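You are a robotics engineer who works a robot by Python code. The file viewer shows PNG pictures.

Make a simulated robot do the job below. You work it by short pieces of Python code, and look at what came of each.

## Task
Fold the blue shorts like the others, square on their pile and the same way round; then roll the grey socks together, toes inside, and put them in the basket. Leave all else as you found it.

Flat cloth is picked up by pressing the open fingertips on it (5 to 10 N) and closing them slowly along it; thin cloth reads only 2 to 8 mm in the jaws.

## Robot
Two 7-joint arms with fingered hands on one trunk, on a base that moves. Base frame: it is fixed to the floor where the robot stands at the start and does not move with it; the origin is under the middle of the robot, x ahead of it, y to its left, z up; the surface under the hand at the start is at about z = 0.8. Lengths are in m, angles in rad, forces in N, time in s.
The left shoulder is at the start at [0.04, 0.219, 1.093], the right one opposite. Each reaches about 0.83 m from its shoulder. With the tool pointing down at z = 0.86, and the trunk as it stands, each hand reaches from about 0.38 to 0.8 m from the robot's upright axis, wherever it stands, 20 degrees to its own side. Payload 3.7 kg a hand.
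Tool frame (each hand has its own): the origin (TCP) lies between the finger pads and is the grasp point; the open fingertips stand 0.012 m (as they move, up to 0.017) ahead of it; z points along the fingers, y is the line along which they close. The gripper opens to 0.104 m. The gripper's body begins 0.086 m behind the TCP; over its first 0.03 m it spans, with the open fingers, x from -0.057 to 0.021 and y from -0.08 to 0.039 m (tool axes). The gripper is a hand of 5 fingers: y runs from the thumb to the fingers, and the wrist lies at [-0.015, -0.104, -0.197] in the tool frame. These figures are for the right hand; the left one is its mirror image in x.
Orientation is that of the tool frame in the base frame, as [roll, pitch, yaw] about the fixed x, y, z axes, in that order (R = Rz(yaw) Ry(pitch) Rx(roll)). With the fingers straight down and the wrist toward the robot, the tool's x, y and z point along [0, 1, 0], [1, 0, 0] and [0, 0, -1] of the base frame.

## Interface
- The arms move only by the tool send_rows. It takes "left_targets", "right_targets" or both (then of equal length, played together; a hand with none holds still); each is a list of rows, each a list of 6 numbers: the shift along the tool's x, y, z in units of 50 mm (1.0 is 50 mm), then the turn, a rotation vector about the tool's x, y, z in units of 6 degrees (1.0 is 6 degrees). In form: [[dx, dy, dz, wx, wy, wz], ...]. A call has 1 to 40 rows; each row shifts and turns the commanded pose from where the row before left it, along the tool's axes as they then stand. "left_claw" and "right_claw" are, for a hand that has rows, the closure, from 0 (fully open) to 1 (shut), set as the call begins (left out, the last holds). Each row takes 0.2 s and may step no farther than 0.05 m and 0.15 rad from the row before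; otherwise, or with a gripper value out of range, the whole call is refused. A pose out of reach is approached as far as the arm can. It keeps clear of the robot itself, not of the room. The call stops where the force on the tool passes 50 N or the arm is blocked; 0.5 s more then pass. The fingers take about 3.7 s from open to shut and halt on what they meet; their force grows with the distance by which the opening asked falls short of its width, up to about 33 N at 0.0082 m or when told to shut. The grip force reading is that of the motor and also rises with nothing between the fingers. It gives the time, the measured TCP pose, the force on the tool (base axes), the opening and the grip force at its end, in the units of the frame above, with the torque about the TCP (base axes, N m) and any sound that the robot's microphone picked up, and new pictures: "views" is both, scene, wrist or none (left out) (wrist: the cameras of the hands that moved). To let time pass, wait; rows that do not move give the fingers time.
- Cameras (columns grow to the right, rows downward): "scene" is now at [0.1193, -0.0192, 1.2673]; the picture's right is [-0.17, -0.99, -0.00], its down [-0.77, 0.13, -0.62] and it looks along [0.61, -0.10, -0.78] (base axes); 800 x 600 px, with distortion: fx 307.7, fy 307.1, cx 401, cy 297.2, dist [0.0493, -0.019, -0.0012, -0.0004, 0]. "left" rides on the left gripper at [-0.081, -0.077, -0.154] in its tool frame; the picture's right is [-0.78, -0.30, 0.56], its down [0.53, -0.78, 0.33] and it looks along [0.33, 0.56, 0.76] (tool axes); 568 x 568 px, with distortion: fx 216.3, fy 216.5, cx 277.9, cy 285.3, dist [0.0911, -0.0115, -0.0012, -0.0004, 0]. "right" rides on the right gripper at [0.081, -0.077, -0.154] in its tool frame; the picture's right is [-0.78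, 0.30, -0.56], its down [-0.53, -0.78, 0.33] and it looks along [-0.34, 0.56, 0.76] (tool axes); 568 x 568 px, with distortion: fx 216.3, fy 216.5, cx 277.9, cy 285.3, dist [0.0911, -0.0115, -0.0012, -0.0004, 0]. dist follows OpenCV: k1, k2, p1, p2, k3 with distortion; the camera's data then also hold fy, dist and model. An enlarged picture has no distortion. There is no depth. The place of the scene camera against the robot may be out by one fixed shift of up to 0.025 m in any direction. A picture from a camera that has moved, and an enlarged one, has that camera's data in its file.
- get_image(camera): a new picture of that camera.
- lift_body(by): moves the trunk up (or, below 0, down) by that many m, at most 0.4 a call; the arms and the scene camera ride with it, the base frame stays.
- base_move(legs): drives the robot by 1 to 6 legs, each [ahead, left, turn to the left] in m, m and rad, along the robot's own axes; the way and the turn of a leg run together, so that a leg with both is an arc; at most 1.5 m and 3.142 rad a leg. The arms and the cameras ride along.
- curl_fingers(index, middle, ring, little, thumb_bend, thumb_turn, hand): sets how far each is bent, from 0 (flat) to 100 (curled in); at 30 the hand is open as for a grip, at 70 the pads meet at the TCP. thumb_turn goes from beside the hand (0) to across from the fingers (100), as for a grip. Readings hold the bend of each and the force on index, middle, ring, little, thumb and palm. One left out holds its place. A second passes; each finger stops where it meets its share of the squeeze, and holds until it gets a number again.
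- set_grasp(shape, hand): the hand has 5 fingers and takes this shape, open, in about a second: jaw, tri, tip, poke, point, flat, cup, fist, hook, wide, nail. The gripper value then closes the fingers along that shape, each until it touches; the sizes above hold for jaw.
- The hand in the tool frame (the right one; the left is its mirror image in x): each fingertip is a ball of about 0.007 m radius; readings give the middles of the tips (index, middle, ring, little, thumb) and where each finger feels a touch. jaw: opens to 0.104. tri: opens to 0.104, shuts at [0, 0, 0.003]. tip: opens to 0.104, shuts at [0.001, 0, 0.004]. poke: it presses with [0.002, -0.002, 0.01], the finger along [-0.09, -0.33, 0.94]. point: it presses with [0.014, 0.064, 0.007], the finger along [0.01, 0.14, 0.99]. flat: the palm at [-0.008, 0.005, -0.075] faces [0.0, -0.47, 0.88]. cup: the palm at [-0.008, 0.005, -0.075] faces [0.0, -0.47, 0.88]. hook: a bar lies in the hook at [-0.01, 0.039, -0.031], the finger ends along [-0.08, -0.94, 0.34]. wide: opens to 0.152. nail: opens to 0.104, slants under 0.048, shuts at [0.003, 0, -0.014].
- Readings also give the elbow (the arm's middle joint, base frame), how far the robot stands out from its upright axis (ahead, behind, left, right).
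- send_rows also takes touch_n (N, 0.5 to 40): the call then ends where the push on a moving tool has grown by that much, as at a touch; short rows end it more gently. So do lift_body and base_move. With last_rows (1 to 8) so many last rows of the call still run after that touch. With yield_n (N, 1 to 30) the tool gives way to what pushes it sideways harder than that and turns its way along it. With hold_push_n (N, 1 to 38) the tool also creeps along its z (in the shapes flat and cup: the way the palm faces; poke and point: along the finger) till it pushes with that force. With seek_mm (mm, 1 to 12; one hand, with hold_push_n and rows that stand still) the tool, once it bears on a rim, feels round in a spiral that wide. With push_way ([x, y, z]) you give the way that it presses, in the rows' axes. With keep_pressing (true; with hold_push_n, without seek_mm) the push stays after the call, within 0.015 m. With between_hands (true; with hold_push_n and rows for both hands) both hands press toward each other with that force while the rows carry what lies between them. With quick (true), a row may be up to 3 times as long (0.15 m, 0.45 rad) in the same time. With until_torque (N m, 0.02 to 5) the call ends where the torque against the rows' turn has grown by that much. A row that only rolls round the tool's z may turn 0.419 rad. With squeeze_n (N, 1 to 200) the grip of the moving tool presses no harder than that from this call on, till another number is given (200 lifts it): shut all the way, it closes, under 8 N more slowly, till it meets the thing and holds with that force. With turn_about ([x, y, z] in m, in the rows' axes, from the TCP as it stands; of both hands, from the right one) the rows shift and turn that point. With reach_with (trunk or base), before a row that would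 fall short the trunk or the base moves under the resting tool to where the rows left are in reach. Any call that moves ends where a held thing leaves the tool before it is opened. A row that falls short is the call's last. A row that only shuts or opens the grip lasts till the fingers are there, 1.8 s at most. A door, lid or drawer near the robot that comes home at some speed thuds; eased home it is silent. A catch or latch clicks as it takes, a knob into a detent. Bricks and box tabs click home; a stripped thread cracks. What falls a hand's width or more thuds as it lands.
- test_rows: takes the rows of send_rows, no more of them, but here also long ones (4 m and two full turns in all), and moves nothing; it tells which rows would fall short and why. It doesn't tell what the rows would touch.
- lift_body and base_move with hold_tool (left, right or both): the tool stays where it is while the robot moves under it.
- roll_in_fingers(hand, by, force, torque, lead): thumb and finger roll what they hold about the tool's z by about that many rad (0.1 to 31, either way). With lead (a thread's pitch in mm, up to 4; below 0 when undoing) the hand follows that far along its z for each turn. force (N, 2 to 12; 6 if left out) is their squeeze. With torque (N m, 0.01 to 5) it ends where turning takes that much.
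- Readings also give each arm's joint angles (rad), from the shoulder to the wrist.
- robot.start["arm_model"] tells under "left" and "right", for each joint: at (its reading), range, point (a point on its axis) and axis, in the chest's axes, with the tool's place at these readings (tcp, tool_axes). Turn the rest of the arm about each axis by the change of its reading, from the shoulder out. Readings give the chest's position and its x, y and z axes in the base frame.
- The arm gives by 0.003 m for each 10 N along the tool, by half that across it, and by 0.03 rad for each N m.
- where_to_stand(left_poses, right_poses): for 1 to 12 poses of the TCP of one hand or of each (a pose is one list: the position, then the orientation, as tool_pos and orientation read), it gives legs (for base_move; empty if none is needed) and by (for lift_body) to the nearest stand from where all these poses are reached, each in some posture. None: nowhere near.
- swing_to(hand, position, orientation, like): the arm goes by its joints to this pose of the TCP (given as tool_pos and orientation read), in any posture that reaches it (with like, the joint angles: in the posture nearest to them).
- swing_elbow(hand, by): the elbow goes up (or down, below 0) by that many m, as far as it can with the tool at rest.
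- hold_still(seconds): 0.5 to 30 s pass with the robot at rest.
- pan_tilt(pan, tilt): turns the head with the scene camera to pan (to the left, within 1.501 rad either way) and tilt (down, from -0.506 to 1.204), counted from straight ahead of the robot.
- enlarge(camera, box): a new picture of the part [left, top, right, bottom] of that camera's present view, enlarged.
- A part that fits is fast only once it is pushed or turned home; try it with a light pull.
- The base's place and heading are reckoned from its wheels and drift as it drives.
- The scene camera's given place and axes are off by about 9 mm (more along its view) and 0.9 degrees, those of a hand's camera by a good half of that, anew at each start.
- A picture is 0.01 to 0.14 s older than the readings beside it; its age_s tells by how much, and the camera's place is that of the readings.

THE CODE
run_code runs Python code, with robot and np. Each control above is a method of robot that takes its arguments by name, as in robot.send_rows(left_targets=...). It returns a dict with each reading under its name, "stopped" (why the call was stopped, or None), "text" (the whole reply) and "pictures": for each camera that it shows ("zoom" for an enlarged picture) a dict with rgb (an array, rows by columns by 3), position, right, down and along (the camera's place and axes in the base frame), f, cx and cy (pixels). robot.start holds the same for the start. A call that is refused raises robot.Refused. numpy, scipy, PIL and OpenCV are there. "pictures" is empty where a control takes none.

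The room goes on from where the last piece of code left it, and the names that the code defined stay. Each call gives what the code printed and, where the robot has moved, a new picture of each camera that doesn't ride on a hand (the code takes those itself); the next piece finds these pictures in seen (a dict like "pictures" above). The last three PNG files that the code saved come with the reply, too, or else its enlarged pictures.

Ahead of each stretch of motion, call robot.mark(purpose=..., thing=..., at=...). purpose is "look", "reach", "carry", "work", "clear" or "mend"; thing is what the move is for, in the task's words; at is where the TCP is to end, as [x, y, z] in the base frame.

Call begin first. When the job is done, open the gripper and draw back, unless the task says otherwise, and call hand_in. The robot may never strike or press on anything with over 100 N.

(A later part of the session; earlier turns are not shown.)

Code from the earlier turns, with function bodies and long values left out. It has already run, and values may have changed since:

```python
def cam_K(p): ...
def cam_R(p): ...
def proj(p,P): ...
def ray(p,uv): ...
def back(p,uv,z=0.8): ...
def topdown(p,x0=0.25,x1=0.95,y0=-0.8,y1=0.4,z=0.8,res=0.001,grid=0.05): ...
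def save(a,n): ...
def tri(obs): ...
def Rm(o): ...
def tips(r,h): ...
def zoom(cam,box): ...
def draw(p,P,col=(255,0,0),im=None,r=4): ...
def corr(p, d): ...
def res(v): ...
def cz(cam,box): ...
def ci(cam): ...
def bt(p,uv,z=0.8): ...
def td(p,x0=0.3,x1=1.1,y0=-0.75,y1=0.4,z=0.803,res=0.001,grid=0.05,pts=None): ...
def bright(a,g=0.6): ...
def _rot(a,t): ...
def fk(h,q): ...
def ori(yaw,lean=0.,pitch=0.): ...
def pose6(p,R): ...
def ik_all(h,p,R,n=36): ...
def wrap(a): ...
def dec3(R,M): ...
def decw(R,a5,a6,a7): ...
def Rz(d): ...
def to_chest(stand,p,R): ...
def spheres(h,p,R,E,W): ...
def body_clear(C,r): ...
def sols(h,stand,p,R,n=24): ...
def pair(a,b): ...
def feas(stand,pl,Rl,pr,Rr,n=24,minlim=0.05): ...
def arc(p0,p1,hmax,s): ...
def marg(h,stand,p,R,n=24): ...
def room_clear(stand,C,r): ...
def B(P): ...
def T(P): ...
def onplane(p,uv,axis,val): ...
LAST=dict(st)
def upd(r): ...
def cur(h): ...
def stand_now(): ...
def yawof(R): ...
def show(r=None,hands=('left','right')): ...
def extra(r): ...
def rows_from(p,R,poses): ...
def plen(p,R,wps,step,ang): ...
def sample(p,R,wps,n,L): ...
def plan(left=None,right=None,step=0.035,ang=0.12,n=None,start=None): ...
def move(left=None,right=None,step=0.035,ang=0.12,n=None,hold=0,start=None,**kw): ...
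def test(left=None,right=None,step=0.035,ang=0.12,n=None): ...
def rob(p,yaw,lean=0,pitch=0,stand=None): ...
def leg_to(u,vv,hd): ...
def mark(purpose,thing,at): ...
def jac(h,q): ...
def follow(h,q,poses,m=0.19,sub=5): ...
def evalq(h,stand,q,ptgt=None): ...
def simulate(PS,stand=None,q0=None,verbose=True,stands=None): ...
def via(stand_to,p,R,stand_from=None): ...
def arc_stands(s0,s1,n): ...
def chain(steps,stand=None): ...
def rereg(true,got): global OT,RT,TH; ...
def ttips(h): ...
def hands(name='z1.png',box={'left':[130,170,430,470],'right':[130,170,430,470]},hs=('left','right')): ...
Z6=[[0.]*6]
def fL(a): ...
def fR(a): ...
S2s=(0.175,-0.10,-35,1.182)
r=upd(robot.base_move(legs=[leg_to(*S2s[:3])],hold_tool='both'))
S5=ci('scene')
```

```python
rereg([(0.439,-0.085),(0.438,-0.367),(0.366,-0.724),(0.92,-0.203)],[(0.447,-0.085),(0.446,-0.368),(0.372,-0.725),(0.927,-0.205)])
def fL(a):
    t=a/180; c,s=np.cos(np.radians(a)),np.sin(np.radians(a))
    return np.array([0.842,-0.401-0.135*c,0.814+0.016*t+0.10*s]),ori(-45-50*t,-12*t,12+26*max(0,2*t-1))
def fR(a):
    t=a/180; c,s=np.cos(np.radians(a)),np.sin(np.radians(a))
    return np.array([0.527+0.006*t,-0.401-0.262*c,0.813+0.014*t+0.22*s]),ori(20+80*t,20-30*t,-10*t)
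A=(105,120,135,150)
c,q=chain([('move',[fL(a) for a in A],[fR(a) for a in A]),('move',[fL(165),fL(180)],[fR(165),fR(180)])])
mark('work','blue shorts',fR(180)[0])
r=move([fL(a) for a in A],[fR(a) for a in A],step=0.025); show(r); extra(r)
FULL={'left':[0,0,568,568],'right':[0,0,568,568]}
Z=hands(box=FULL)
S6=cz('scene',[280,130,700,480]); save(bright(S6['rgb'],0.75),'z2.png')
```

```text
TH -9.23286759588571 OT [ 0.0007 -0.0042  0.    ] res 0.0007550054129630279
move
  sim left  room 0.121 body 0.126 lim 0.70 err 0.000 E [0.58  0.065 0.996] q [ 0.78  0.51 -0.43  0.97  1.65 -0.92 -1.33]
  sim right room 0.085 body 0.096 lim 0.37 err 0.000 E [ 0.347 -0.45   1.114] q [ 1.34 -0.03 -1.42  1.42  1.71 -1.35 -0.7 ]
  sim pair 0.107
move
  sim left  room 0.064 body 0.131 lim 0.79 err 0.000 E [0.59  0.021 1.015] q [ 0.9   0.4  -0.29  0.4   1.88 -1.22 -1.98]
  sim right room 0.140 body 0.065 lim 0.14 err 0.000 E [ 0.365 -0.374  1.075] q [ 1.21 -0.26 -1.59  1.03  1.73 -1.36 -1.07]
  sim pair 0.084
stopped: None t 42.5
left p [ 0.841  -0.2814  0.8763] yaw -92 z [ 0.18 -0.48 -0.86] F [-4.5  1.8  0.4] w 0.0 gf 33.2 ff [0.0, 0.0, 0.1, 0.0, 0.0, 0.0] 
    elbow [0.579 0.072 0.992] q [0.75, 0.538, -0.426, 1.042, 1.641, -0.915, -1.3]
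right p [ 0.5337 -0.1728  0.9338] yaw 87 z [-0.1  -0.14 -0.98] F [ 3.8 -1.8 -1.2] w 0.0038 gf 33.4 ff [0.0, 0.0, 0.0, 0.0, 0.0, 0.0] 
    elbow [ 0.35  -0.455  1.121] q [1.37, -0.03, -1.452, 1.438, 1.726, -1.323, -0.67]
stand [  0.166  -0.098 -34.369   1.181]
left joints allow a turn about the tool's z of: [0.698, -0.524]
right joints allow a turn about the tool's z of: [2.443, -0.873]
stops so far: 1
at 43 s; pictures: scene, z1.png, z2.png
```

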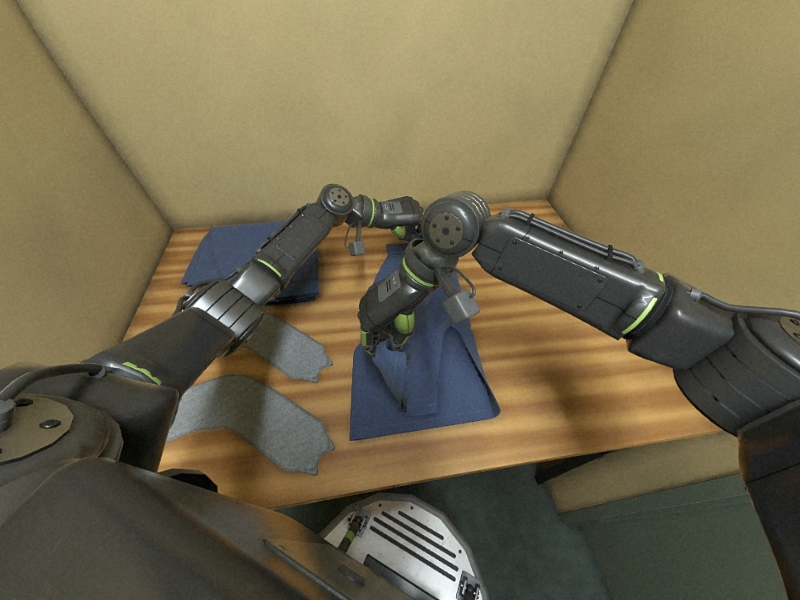

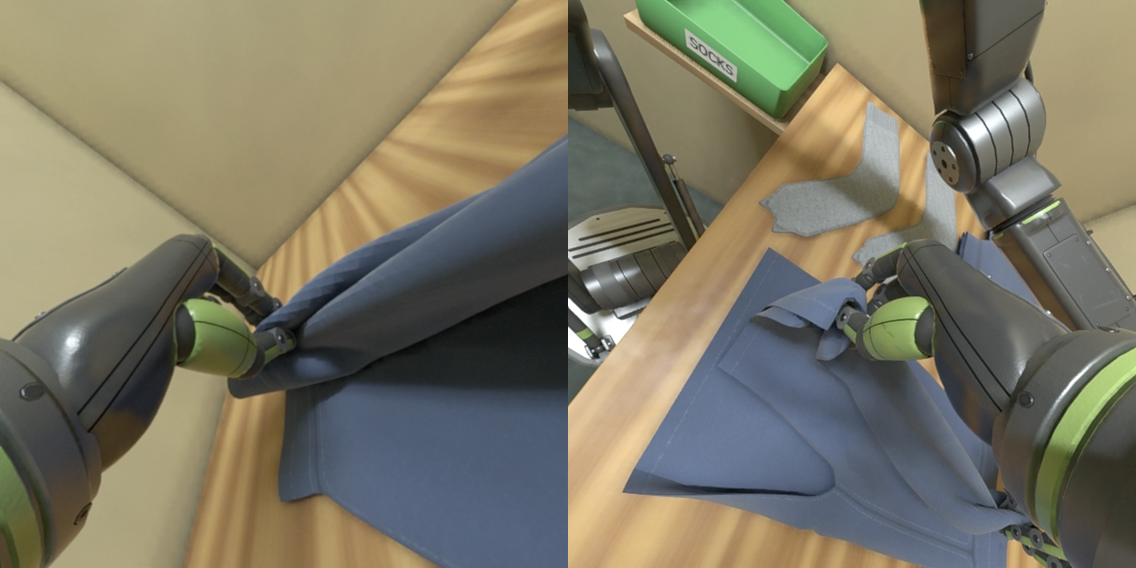

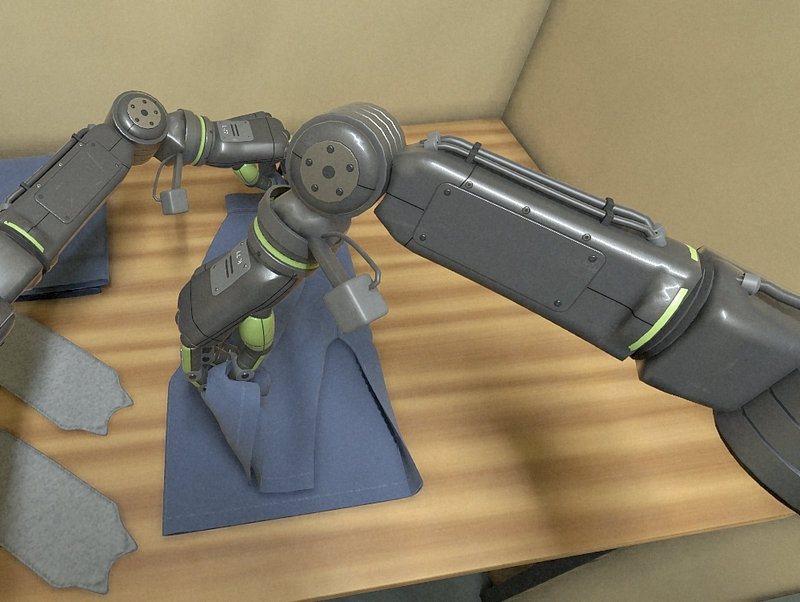

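```python
a=td(S6,0.38,1.0,-0.5,0.0,z=0.808,res=0.0008); Zr=cz('right',[30,230,470,568]); b=td(Zr,0.38,1.0,-0.5,0.0,z=0.808,res=0.0008)
save(bright(np.hstack([a,b]),0.7),'z1.png'); save(bright(Zr['rgb'],0.8),'z2.png')
Zs=cz('scene',[335,290,515,450]); save(bright(Zs['rgb'],0.6),'z3.png')
```

```text
at 43 s; pictures: z1.png, z2.png, z3.png
```

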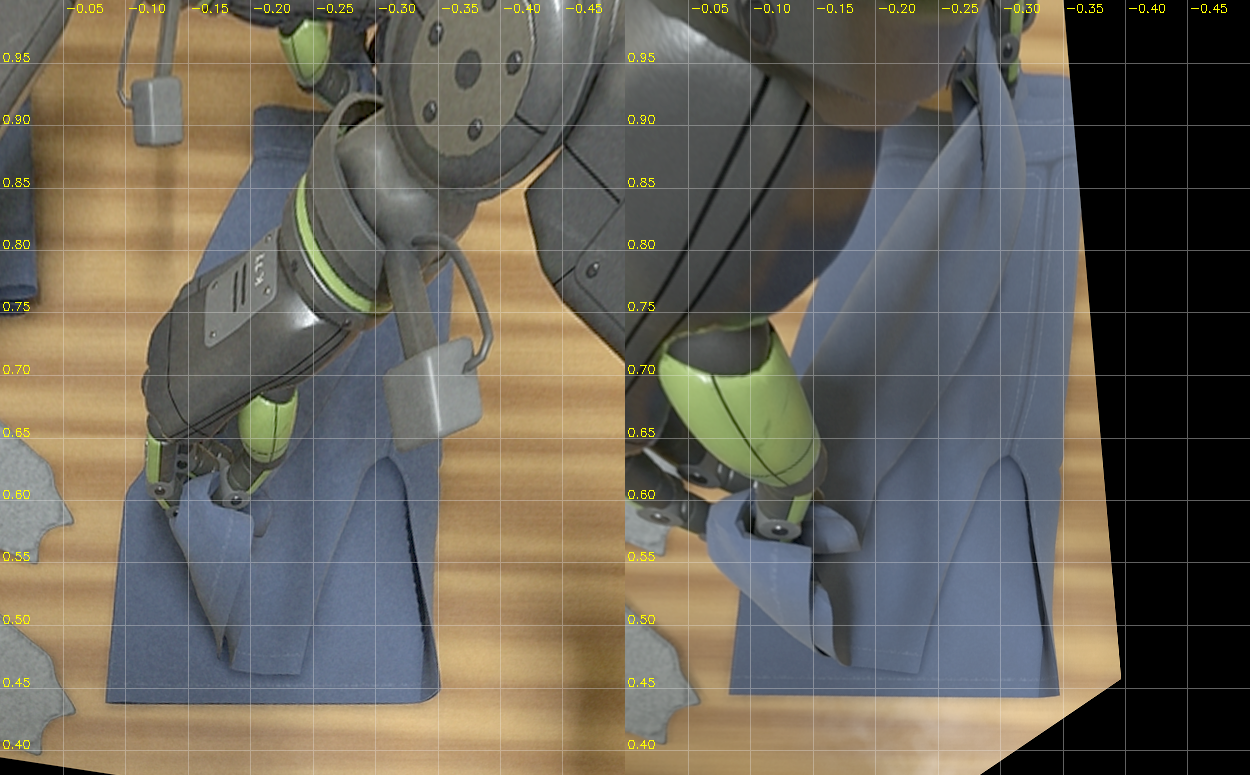

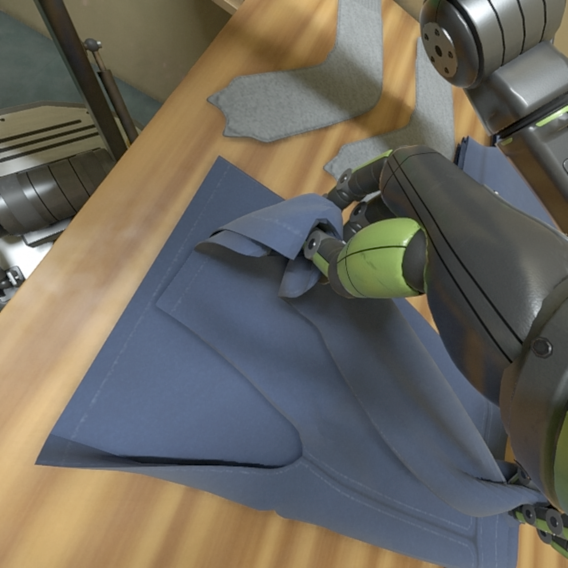

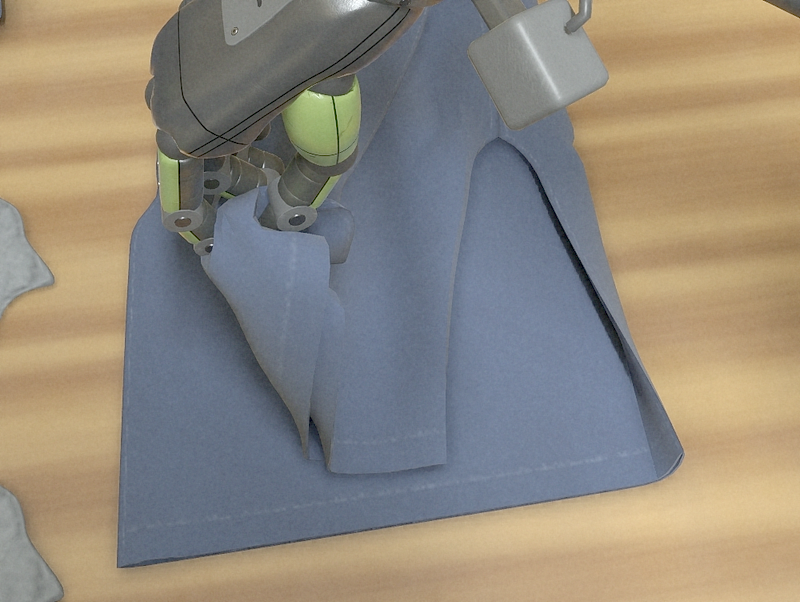

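```python
def PL(dv,h,u=0.836,o=None): return (np.array([u,-0.401+dv,0.812+h]),ori(-85,-10,25) if o is None else o)
def PR(dv,h,u=0.545,o=None): return (np.array([u,-0.401+dv,0.812+h]),ori(75,0,-5) if o is None else o)
Lw=[PL(0.075,0.107),PL(0.04,0.138),PL(0.0,0.118)]; Rw=[PR(0.145,0.20),PR(0.065,0.275,u=0.548),PR(0.0,0.252,u=0.545,o=ori(70,0,-5))]
c,q=chain([('move',Lw,Rw)])
mark('mend','blue shorts',Rw[-1][0])
r=move(Lw,Rw,step=0.022); show(r); extra(r)
Z=hands(box=FULL)
S6=cz('scene',[280,130,700,480]); save(bright(S6['rgb'],0.75),'z2.png')
a=td(S6,0.38,1.0,-0.5,0.0,z=0.808,res=0.0008); b=td(Z[1],0.38,1.0,-0.5,0.0,z=0.808,res=0.0008)
save(bright(np.hstack([a,b]),0.7),'z3.png')
```

```text
move
  sim left  room 0.125 body 0.124 lim 0.69 err 0.000 E [ 0.596 -0.027  1.045] q [ 1.06  0.29 -0.6   0.79  1.41 -0.84 -1.06]
  sim right room 0.102 body 0.104 lim 0.44 err 0.000 E [ 0.259 -0.558  1.179] q [ 1.53  0.41 -1.22  1.36  1.89 -1.53 -0.83]
  sim pair 0.102
stopped: None t 46.7
left p [ 0.8374 -0.4033  0.9308] yaw -89 z [ 0.19 -0.41 -0.89] F [-0.1 -0.  -0.2] w 0.0 gf 32.7 ff [0.1, 0.1, 0.0, 0.0, 0.1, 0.0] 
    elbow [ 0.599 -0.022  1.042] q [1.04, 0.319, -0.62, 0.85, 1.4, -0.833, -1.011]
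right p [ 0.5449 -0.4021  1.0638] yaw 70 z [-0.02 -0.08 -1.  ] F [ 0.7  0.  -1. ] w 0.0038 gf 32.7 ff [0.0, 0.0, 0.0, 0.0, 0.0, 0.1] 
    elbow [ 0.258 -0.565  1.175] q [1.522, 0.422, -1.194, 1.405, 1.88, -1.529, -0.813]
stand [  0.166  -0.098 -34.369   1.182]
left joints allow a turn about the tool's z of: [0.349, -2.443]
right joints allow a turn about the tool's z of: [4.014, -1.571]
stops so far: 1
at 47 s; pictures: scene, z1.png, z2.png, z3.png
```

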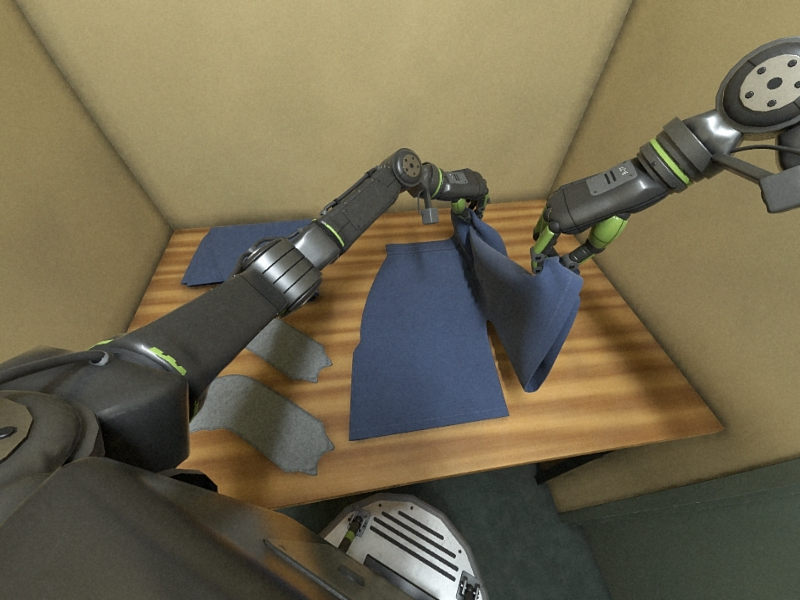

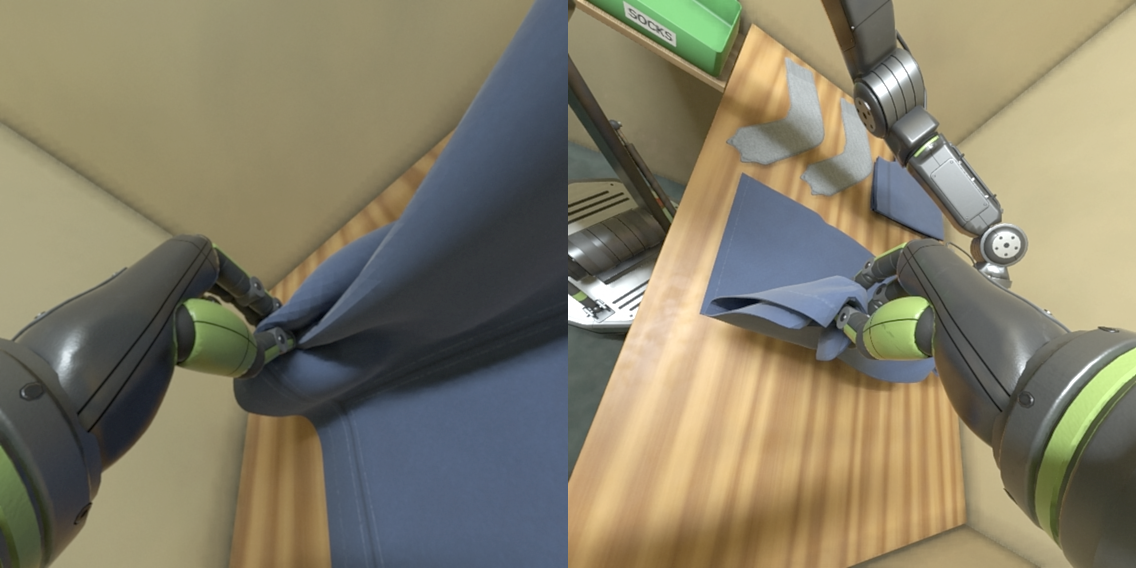

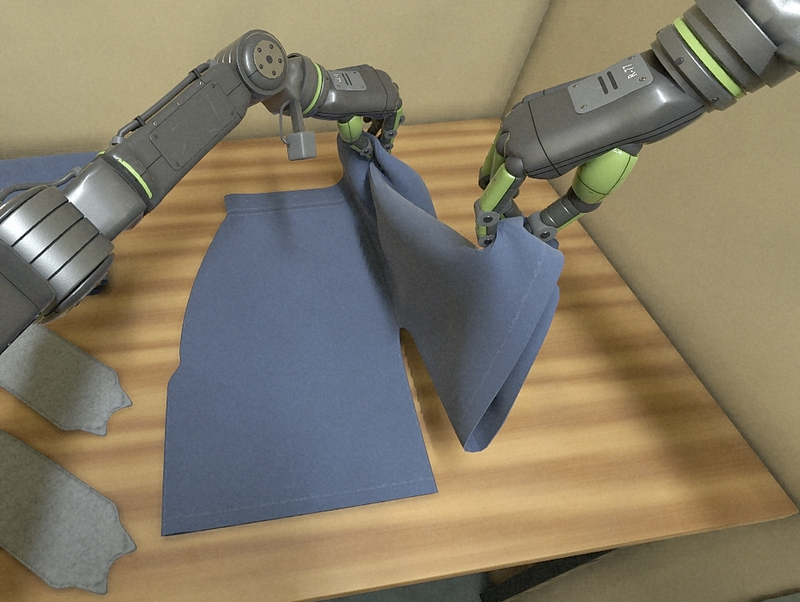

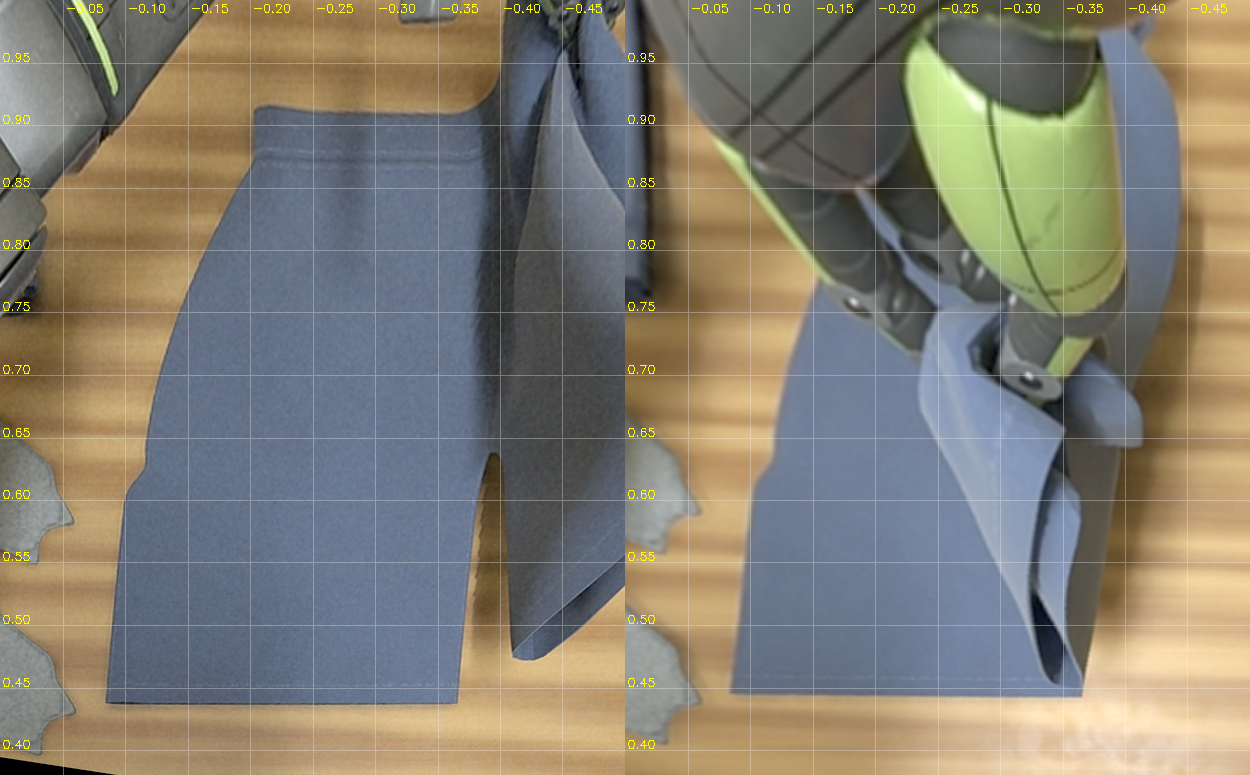

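```python
Lw=[PL(0.03,0.091,0.838,ori(-87,-10,26)),PL(0.065,0.060,0.839,ori(-90,-10,28)),PL(0.095,0.038,0.84,ori(-93,-12,30))]
Rw=[PR(0.06,0.192,0.543,ori(76,-2,-5)),PR(0.13,0.124,0.541,ori(86,-5,-7)),PR(0.195,0.065,0.54,ori(96,-8,-9))]
Le=[PL(0.124,0.02,0.84,ori(-95,-12,30))];Re=[PR(0.248,0.022,0.54,ori(104,-10,-10))]
c,q=chain([('move',Lw,Rw),('move',Le,Re)])
mark('work','blue shorts',Re[-1][0])
r=move(Lw,Rw,step=0.022); show(r); extra(r)
def look_shorts(sbox=[280,130,700,480],rbox=[0,150,480,568],reg=(0.38,1.0,-0.5,0.0),z=0.81):
    global Z,S6,Zr
    Z=hands(box=FULL); S6=cz('scene',sbox); Zr=cz('right',rbox)
    a=td(S6,*reg,z=z,res=0.0008); b=td(Zr,*reg,z=z,res=0.0008)
    save(bright(np.hstack([a,b]),0.7),'z3.png')
look_shorts()
```

```text
move
  sim left  room 0.103 body 0.125 lim 0.71 err 0.000 E [0.585 0.023 1.006] q [ 0.87  0.4  -0.41  0.69  1.72 -1.02 -1.63]
  sim right room 0.107 body 0.088 lim 0.33 err 0.000 E [ 0.347 -0.436  1.09 ] q [ 1.26 -0.07 -1.47  1.2   1.73 -1.43 -1.02]
  sim pair 0.114
move
  sim left  room 0.085 body 0.130 lim 0.81 err 0.000 E [0.585 0.033 1.004] q [ 0.85  0.43 -0.39  0.64  1.76 -1.09 -1.73]
  sim right room 0.147 body 0.066 lim 0.13 err 0.000 E [ 0.367 -0.372  1.08 ] q [ 1.22 -0.27 -1.57  0.97  1.74 -1.43 -1.17]
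  sim pair 0.091
stopped: None t 50.2
left p [ 0.8408 -0.3049  0.8501] yaw -100 z [ 0.15 -0.51 -0.85] F [-1.8  0.5 -0.3] w 0.0 gf 33.2 ff [0.0, 0.1, 0.1, 0.0, 0.0, 0.0] 
    elbow [0.584 0.028 1.001] q [0.84, 0.419, -0.405, 0.764, 1.702, -1.014, -1.592]
right p [ 0.5406 -0.205   0.8768] yaw 97 z [-0.12 -0.17 -0.98] F [ 1.6 -0.7 -0.6] w 0.0027 gf 33.0 ff [0.0, 0.1, 0.0, 0.1, 0.1, 0.0] 
    elbow [ 0.349 -0.44   1.091] q [1.269, -0.063, -1.475, 1.232, 1.73, -1.422, -0.997]
stand [  0.166  -0.098 -34.369   1.182]
left joints allow a turn about the tool's z of: [0.349, -0.524]
right joints allow a turn about the tool's z of: [2.793, -0.698]
stops so far: 1
at 51 s; pictures: scene, z1.png, z3.png
```

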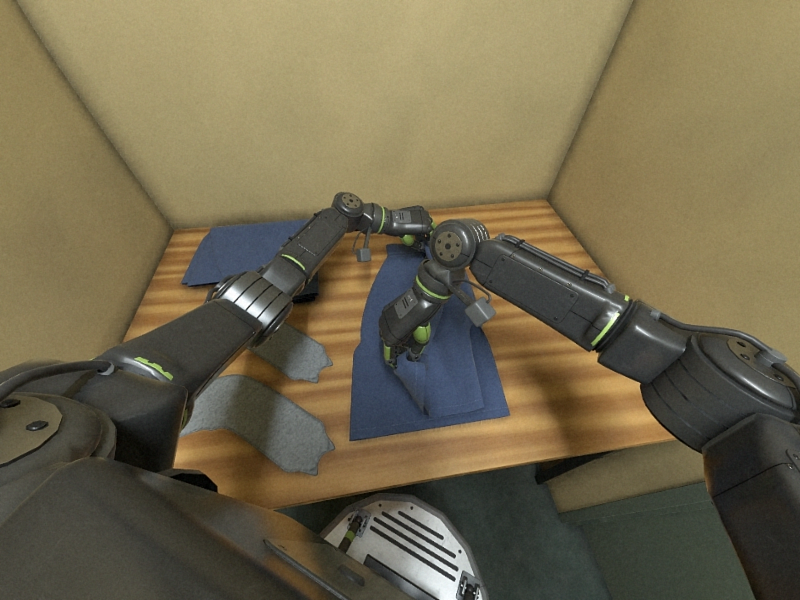

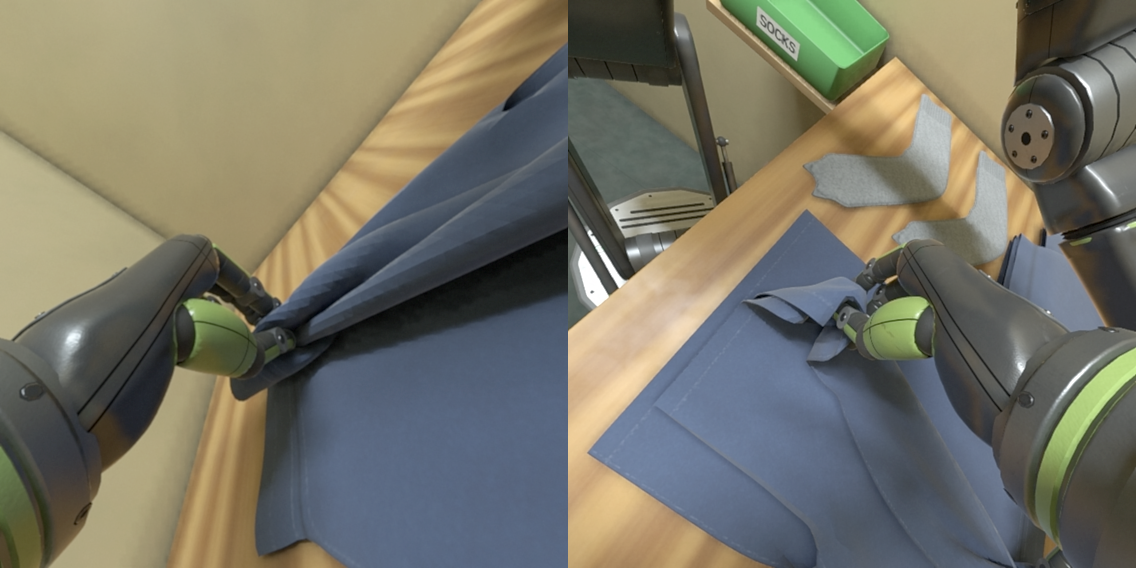

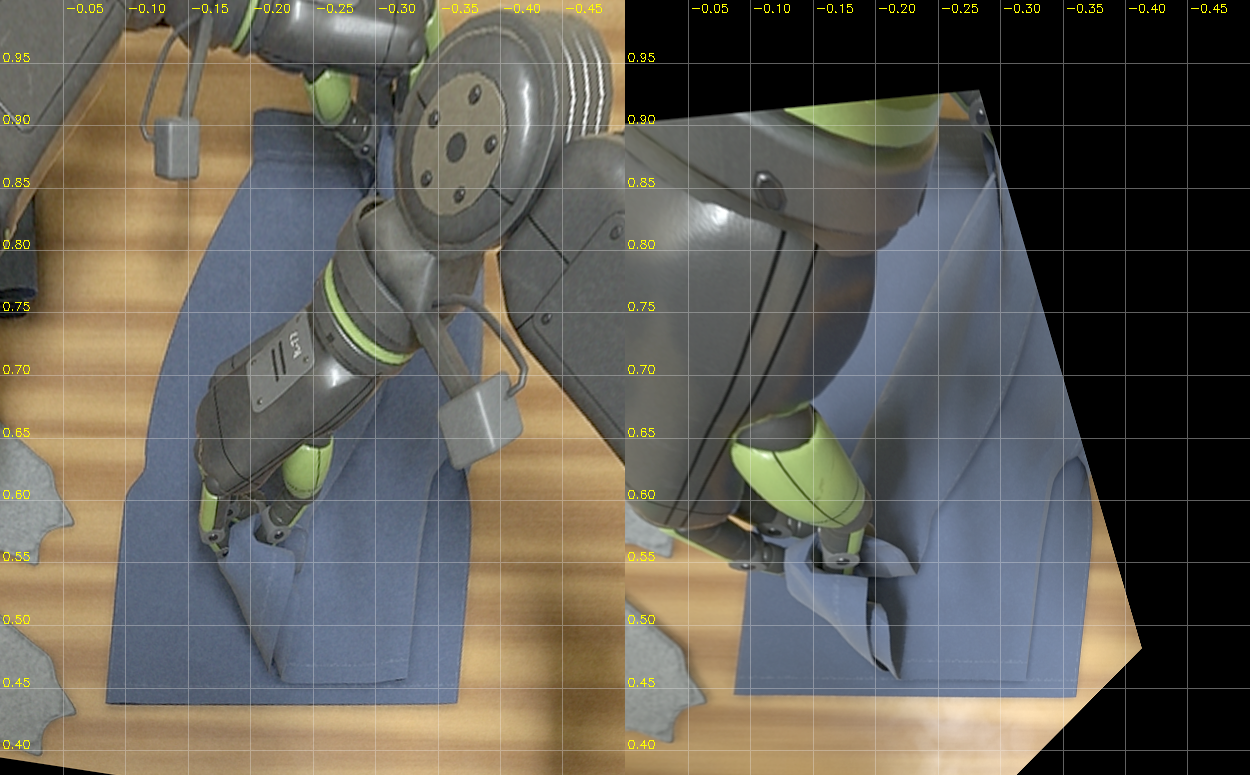

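```python
Lw=[PL(0.055,0.07,0.838,ori(-89,-10,28)),PL(0.01,0.115,0.836),PL(-0.018,0.112,0.835)]
Rw=[PR(0.11,0.15,0.542,ori(86,-5,-7)),PR(0.02,0.242,0.543),PR(-0.025,0.236,0.54,ori(74,0,-5))]
Lw2=[PL(0.012,0.086,0.835,ori(-87,-10,26)),PL(0.045,0.056,0.835,ori(-90,-10,28)),PL(0.075,0.032,0.835,ori(-93,-12,30))]
Rw2=[PR(0.035,0.178,0.534,ori(80,-2,-5)),PR(0.105,0.11,0.532,ori(88,-5,-7)),PR(0.17,0.052,0.532,ori(97,-8,-9))]
c,q=chain([('move',Lw+Lw2,Rw+Rw2)])
mark('mend','blue shorts',Rw2[-1][0])
r=move(Lw+Lw2,Rw+Rw2,step=0.022); show(r); extra(r)
look_shorts()
```

```text
move
  sim left  room 0.097 body 0.118 lim 0.63 err 0.000 E [0.582 0.006 1.008] q [ 0.89  0.35 -0.41  0.64  1.7  -0.99 -1.65]
  sim right room 0.098 body 0.092 lim 0.40 err 0.000 E [ 0.335 -0.452  1.083] q [ 1.24 -0.   -1.47  1.23  1.72 -1.44 -1.08]
  sim pair 0.115
stopped: None t 56.4
left p [ 0.8352 -0.3269  0.8437] yaw -100 z [ 0.15 -0.51 -0.84] F [-1.7  0.6 -0.1] w 0.0 gf 32.6 ff [0.0, 0.1, 0.0, 0.0, 0.1, 0.1] 
    elbow [0.582 0.014 1.   ] q [0.855, 0.372, -0.412, 0.724, 1.696, -0.981, -1.611]
right p [ 0.5316 -0.2323  0.8641] yaw 98 z [-0.12 -0.17 -0.98] F [ 1.7 -0.7 -1. ] w 0.0027 gf 33.3 ff [0.0, 0.1, 0.1, 0.1, 0.2, 0.1] 
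    elbow [ 0.337 -0.46   1.084] q [1.251, 0.009, -1.482, 1.272, 1.73, -1.422, -1.047]
stand [  0.166  -0.098 -34.369   1.181]
left joints allow a turn about the tool's z of: [0.175, -0.524]
right joints allow a turn about the tool's z of: [3.142, -0.873]
stops so far: 1
at 57 s; pictures: scene, z1.png, z3.png
```

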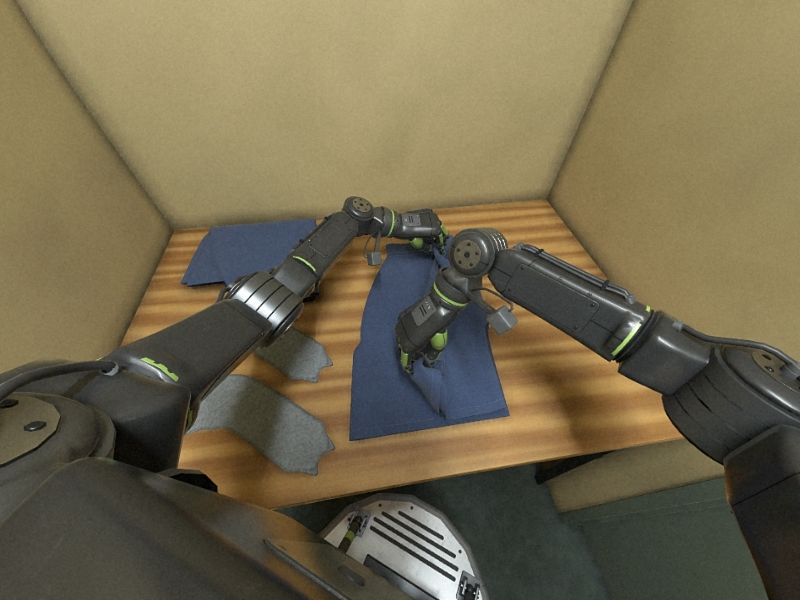

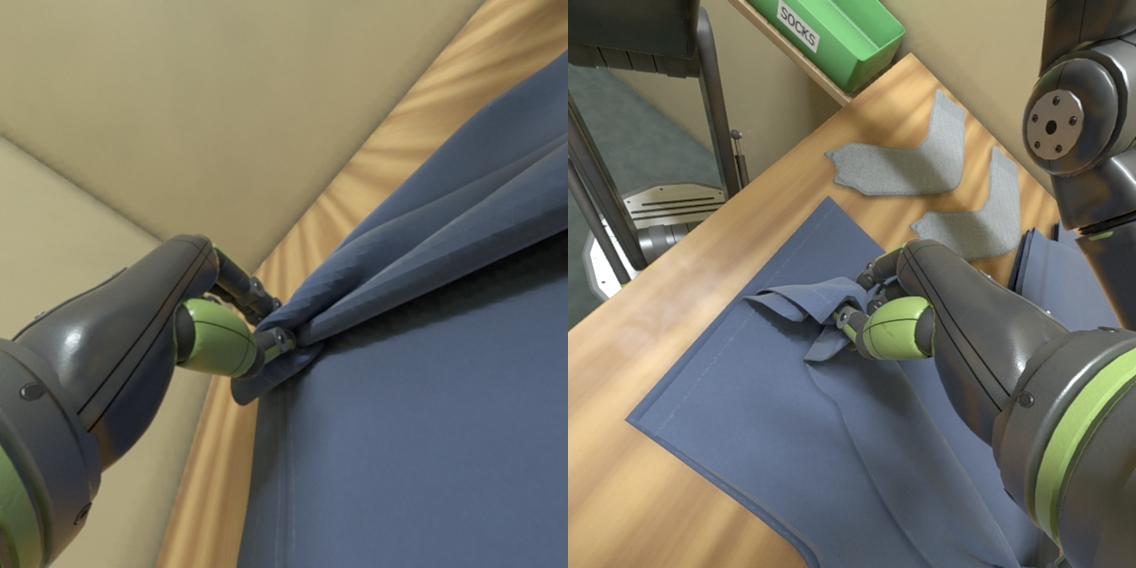

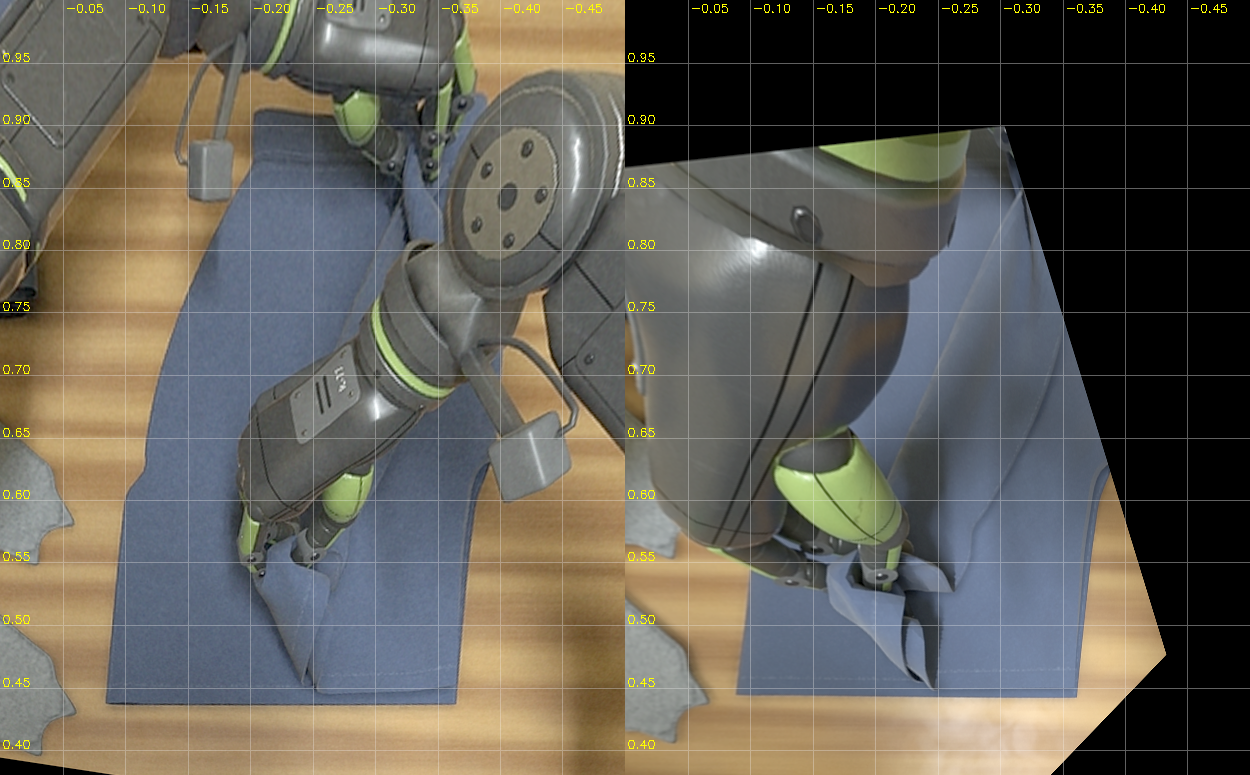

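```python
Le=[PL(0.098,0.018,0.835,ori(-93,-10,18))];Re=[PR(0.208,0.02,0.532,ori(97,-6,-2))]
Lo=[(np.array([0.836,-0.283,0.827]),ori(-90,-6,0))]; Ro=[(np.array([0.532,-0.172,0.829]),ori(92,-3,8))]
Ls=[(np.array([0.843,-0.225,0.829]),ori(-88,-4,-10)),(np.array([0.855,-0.165,0.831]),ori(-85,-4,-10)),(np.array([0.855,-0.14,0.87]),ori(-80,-4,-6))]
Rs=[(np.array([0.528,-0.115,0.831]),ori(86,0,12)),(np.array([0.52,-0.06,0.833]),ori(82,0,14)),(np.array([0.515,-0.04,0.875]),ori(78,0,14))]
c,q=chain([('move',Le,Re),('move',Lo,Ro),('move',Ls,Rs)])
tt=test(Le+Lo+Ls,Re+Ro+Rs)
```

```text
move
  sim left  room 0.104 body 0.126 lim 0.78 err 0.000 E [0.589 0.021 1.013] q [ 0.91  0.41 -0.55  0.75  1.53 -0.98 -1.37]
  sim right room 0.140 body 0.083 lim 0.37 err 0.000 E [ 0.331 -0.439  1.055] q [ 1.15 -0.03 -1.47  1.2   1.74 -1.33 -1.14]
  sim pair 0.109
move
  sim left  room 0.120 body 0.133 lim 0.81 err 0.000 E [0.603 0.006 1.043] q [ 1.03  0.4  -0.75  0.74  1.28 -1.08 -1.  ]
  sim right room 0.125 body 0.083 lim 0.40 err 0.000 E [ 0.308 -0.45   1.028] q [ 1.05  0.04 -1.4   1.26  1.77 -1.2  -1.15]
  sim pair 0.110
move
  sim left  room 0.143 body 0.142 lim 0.77 err 0.000 E [0.608 0.119 1.053] q [ 0.94  0.75 -0.71  1.09  1.29 -1.24 -0.74]
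  sim right room 0.120 body 0.063 lim 0.34 err 0.000 E [ 0.32  -0.421  1.021] q [ 1.03 -0.06 -1.48  1.57  1.42 -0.86 -0.52]
  sim pair 0.118
10 rows: every row is in reach
left fingertips at the last pose, as now bent (base frame): [[0.816, -0.284, 0.865], [0.832, -0.282, 0.867], [0.85, -0.279, 0.873], [0.864, -0.282, 0.885], [0.82, -0.268, 0.869]]
right fingertips at the last pose, as now bent (base frame): [[0.506, -0.103, 0.878], [0.509, -0.136, 0.874], [0.531, -0.131, 0.877], [0.544, -0.137, 0.889], [0.498, -0.115, 0.881]]
at 57 s; pictures: scene
```

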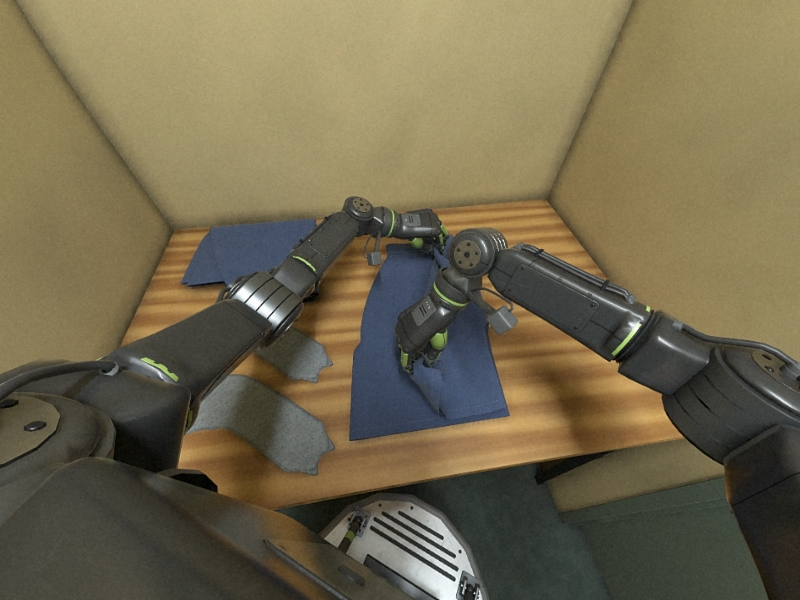

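```python
mark('work','blue shorts',Re[0][0])
r=move(Le,Re,step=0.015,ang=0.08)
rows,PS=plan(Lo,Ro,n=8)
mark('clear','blue shorts',Ro[0][0])
r=upd(robot.send_rows(left_targets=Z6*3+rows['left_targets'],right_targets=Z6*3+rows['right_targets'],left_claw=0.2,right_claw=0.2)); show(r); extra(r)
print(ttips('left'),ttips('right'),sep='\n')
look_shorts()
```

```text
stopped: None t 61.2
left p [ 0.836  -0.2835  0.8279] yaw -90 z [ 0.1  -0.   -0.99] F [0.1 0.3 0.1] w 0.0832 gf 0.0 ff [0.0, 0.1, 0.0, 0.1, 0.0, 0.0] 
    elbow [0.604 0.013 1.037] q [1.004, 0.433, -0.733, 0.822, 1.26, -1.086, -0.948]
right p [ 0.5319 -0.1721  0.8296] yaw 91 z [-0.06  0.14 -0.99] F [-0.1 -0.4  0.2] w 0.0844 gf 0.1 ff [0.1, 0.0, 0.0, 0.0, 0.0, 0.1] 
    elbow [ 0.307 -0.455  1.025] q [1.042, 0.047, -1.395, 1.306, 1.738, -1.196, -1.115]
stand [  0.166  -0.098 -34.369   1.181]
left joints allow a turn about the tool's z of: [0.175, -2.443]
right joints allow a turn about the tool's z of: [3.142, -1.047]
stops so far: 1
[[ 0.8307 -0.331   0.823 ]
 [ 0.8477 -0.3324  0.8253]
 [ 0.8635 -0.3325  0.8311]
 [ 0.8778 -0.3327  0.8475]
 [ 0.8361 -0.2329  0.825 ]]
[[ 0.5238 -0.1241  0.8333]
 [ 0.5415 -0.1227  0.8316]
 [ 0.5585 -0.1232  0.8357]
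 [ 0.5739 -0.1266  0.8474]
 [ 0.533  -0.2216  0.82  ]]
at 61 s; pictures: scene, z1.png, z3.png
```

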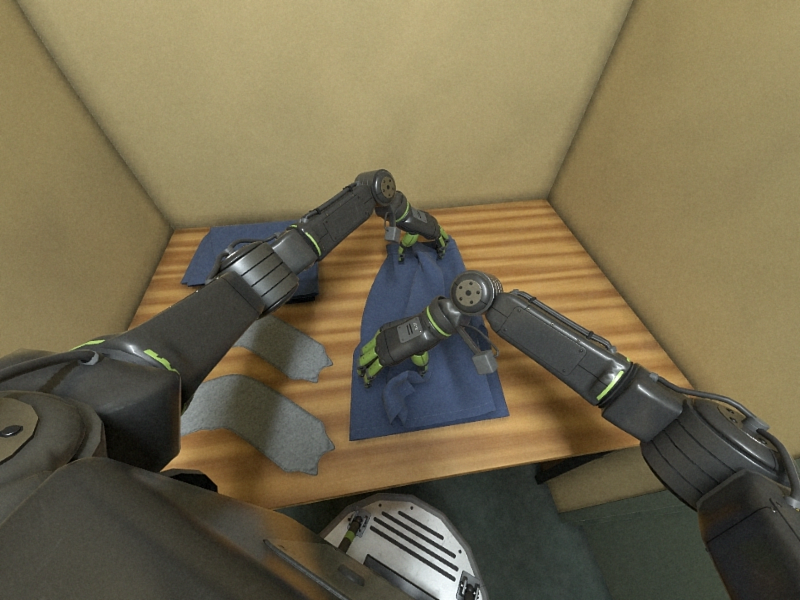

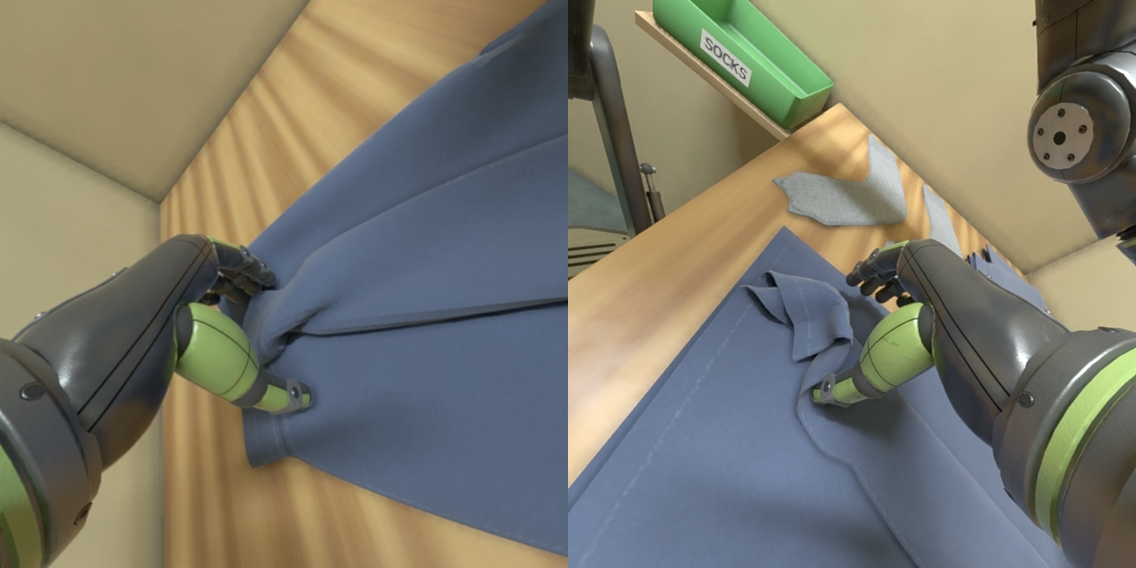

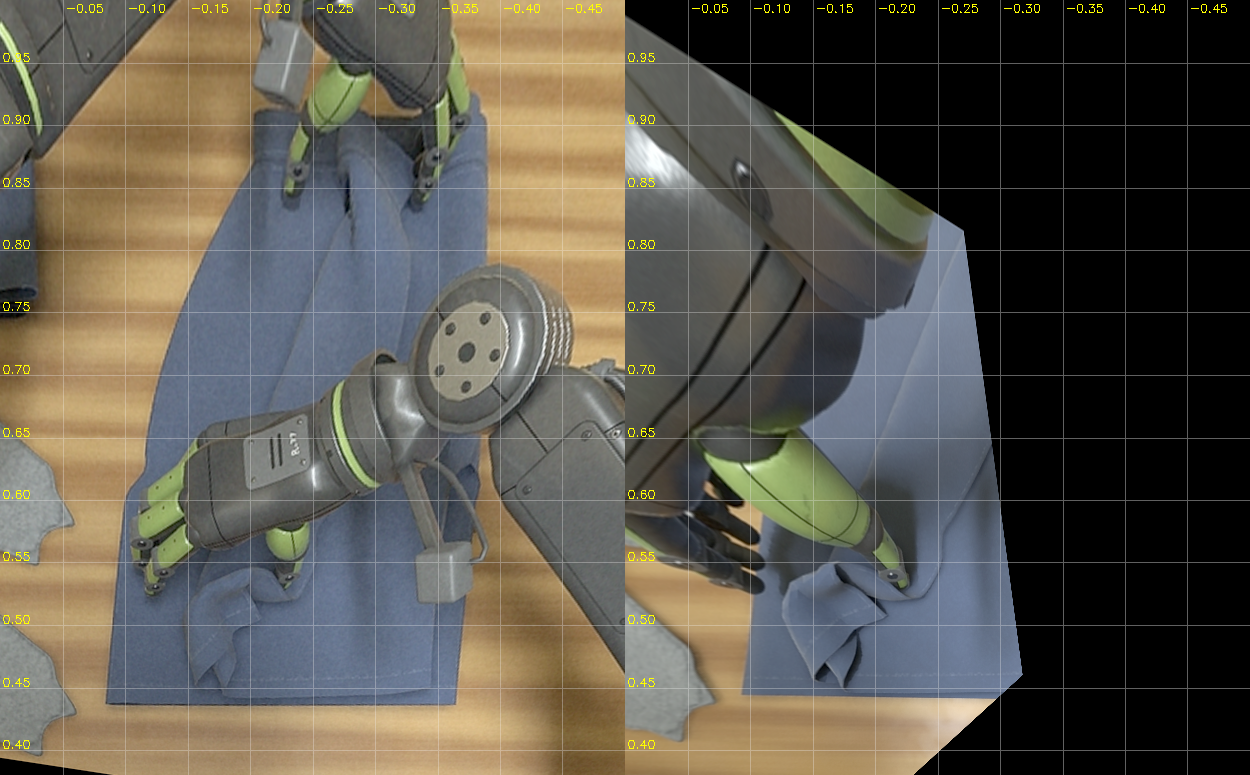

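```python
def tcp_for(h,i,ptip,R): return (np.array(ptip,float)-R@np.array(LAST[h+'_fingertips'][i]),R)
oL=ori(-95,0,-12); oR=ori(100,0,16)
Ls=[tcp_for('left',1,[0.850,-0.327,0.819],oL),tcp_for('left',1,[0.868,-0.265,0.818],oL)]
Rs=[tcp_for('right',4,[0.530,-0.217,0.817],oR),tcp_for('right',4,[0.497,-0.155,0.817],oR)]
c,q=chain([('move',Ls,Rs)])
mark('work','blue shorts',Rs[-1][0])
r=move(Ls,Rs,step=0.012,ang=0.07); show(r); extra(r)
print(ttips('left'),ttips('right'),sep='\n')
look_shorts()
```

```text
move
  sim left  room 0.070 body 0.120 lim 0.57 err 0.178 E [ 0.613 -0.038  1.101] q [ 1.26  0.3  -0.79  0.25  1.26 -1.29 -1.27]
  sim right room 0.116 body 0.070 lim 0.42 err 0.000 E [ 0.297 -0.436  1.   ] q [ 0.95  0.02 -1.39  1.39  1.78 -1.17 -1.21]
  sim pair 0.123
stopped: None t 64.3
left p [ 0.858  -0.2179  0.8297] yaw -94 z [ 0.03  0.18 -0.98] F [0.  0.  0.1] w 0.0832 gf 0.0 ff [0.0, 0.0, 0.1, 0.0, 0.0, 0.1] 
    elbow [ 0.618 -0.005  1.078] q [1.166, 0.412, -0.824, 0.508, 1.316, -1.274, -1.155]
right p [ 0.4883 -0.1084  0.8336] yaw 100 z [-0.05  0.28 -0.96] F [ 1.2 -1.2  1.1] w 0.0828 gf 0.1 ff [0.1, 0.1, 0.0, 0.0, 0.1, 0.1] 
    elbow [ 0.298 -0.441  0.999] q [0.944, 0.026, -1.401, 1.417, 1.772, -1.159, -1.196]
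stand [  0.166  -0.098 -34.369   1.181]
left joints allow a turn about the tool's z of: [0.0, -2.443]
right joints allow a turn about the tool's z of: [2.443, -1.047]
stops so far: 1
[[ 0.8485 -0.2632  0.8168]
 [ 0.8655 -0.2662  0.8174]
 [ 0.8816 -0.2684  0.8217]
 [ 0.8969 -0.2726  0.8366]
 [ 0.862  -0.1678  0.836 ]]
[[ 0.4734 -0.063   0.8439]
 [ 0.4907 -0.059   0.8432]
 [ 0.5075 -0.0578  0.8479]
 [ 0.523  -0.0607  0.8597]
 [ 0.4967 -0.1552  0.817 ]]
at 64 s; pictures: scene, z1.png, z3.png
```

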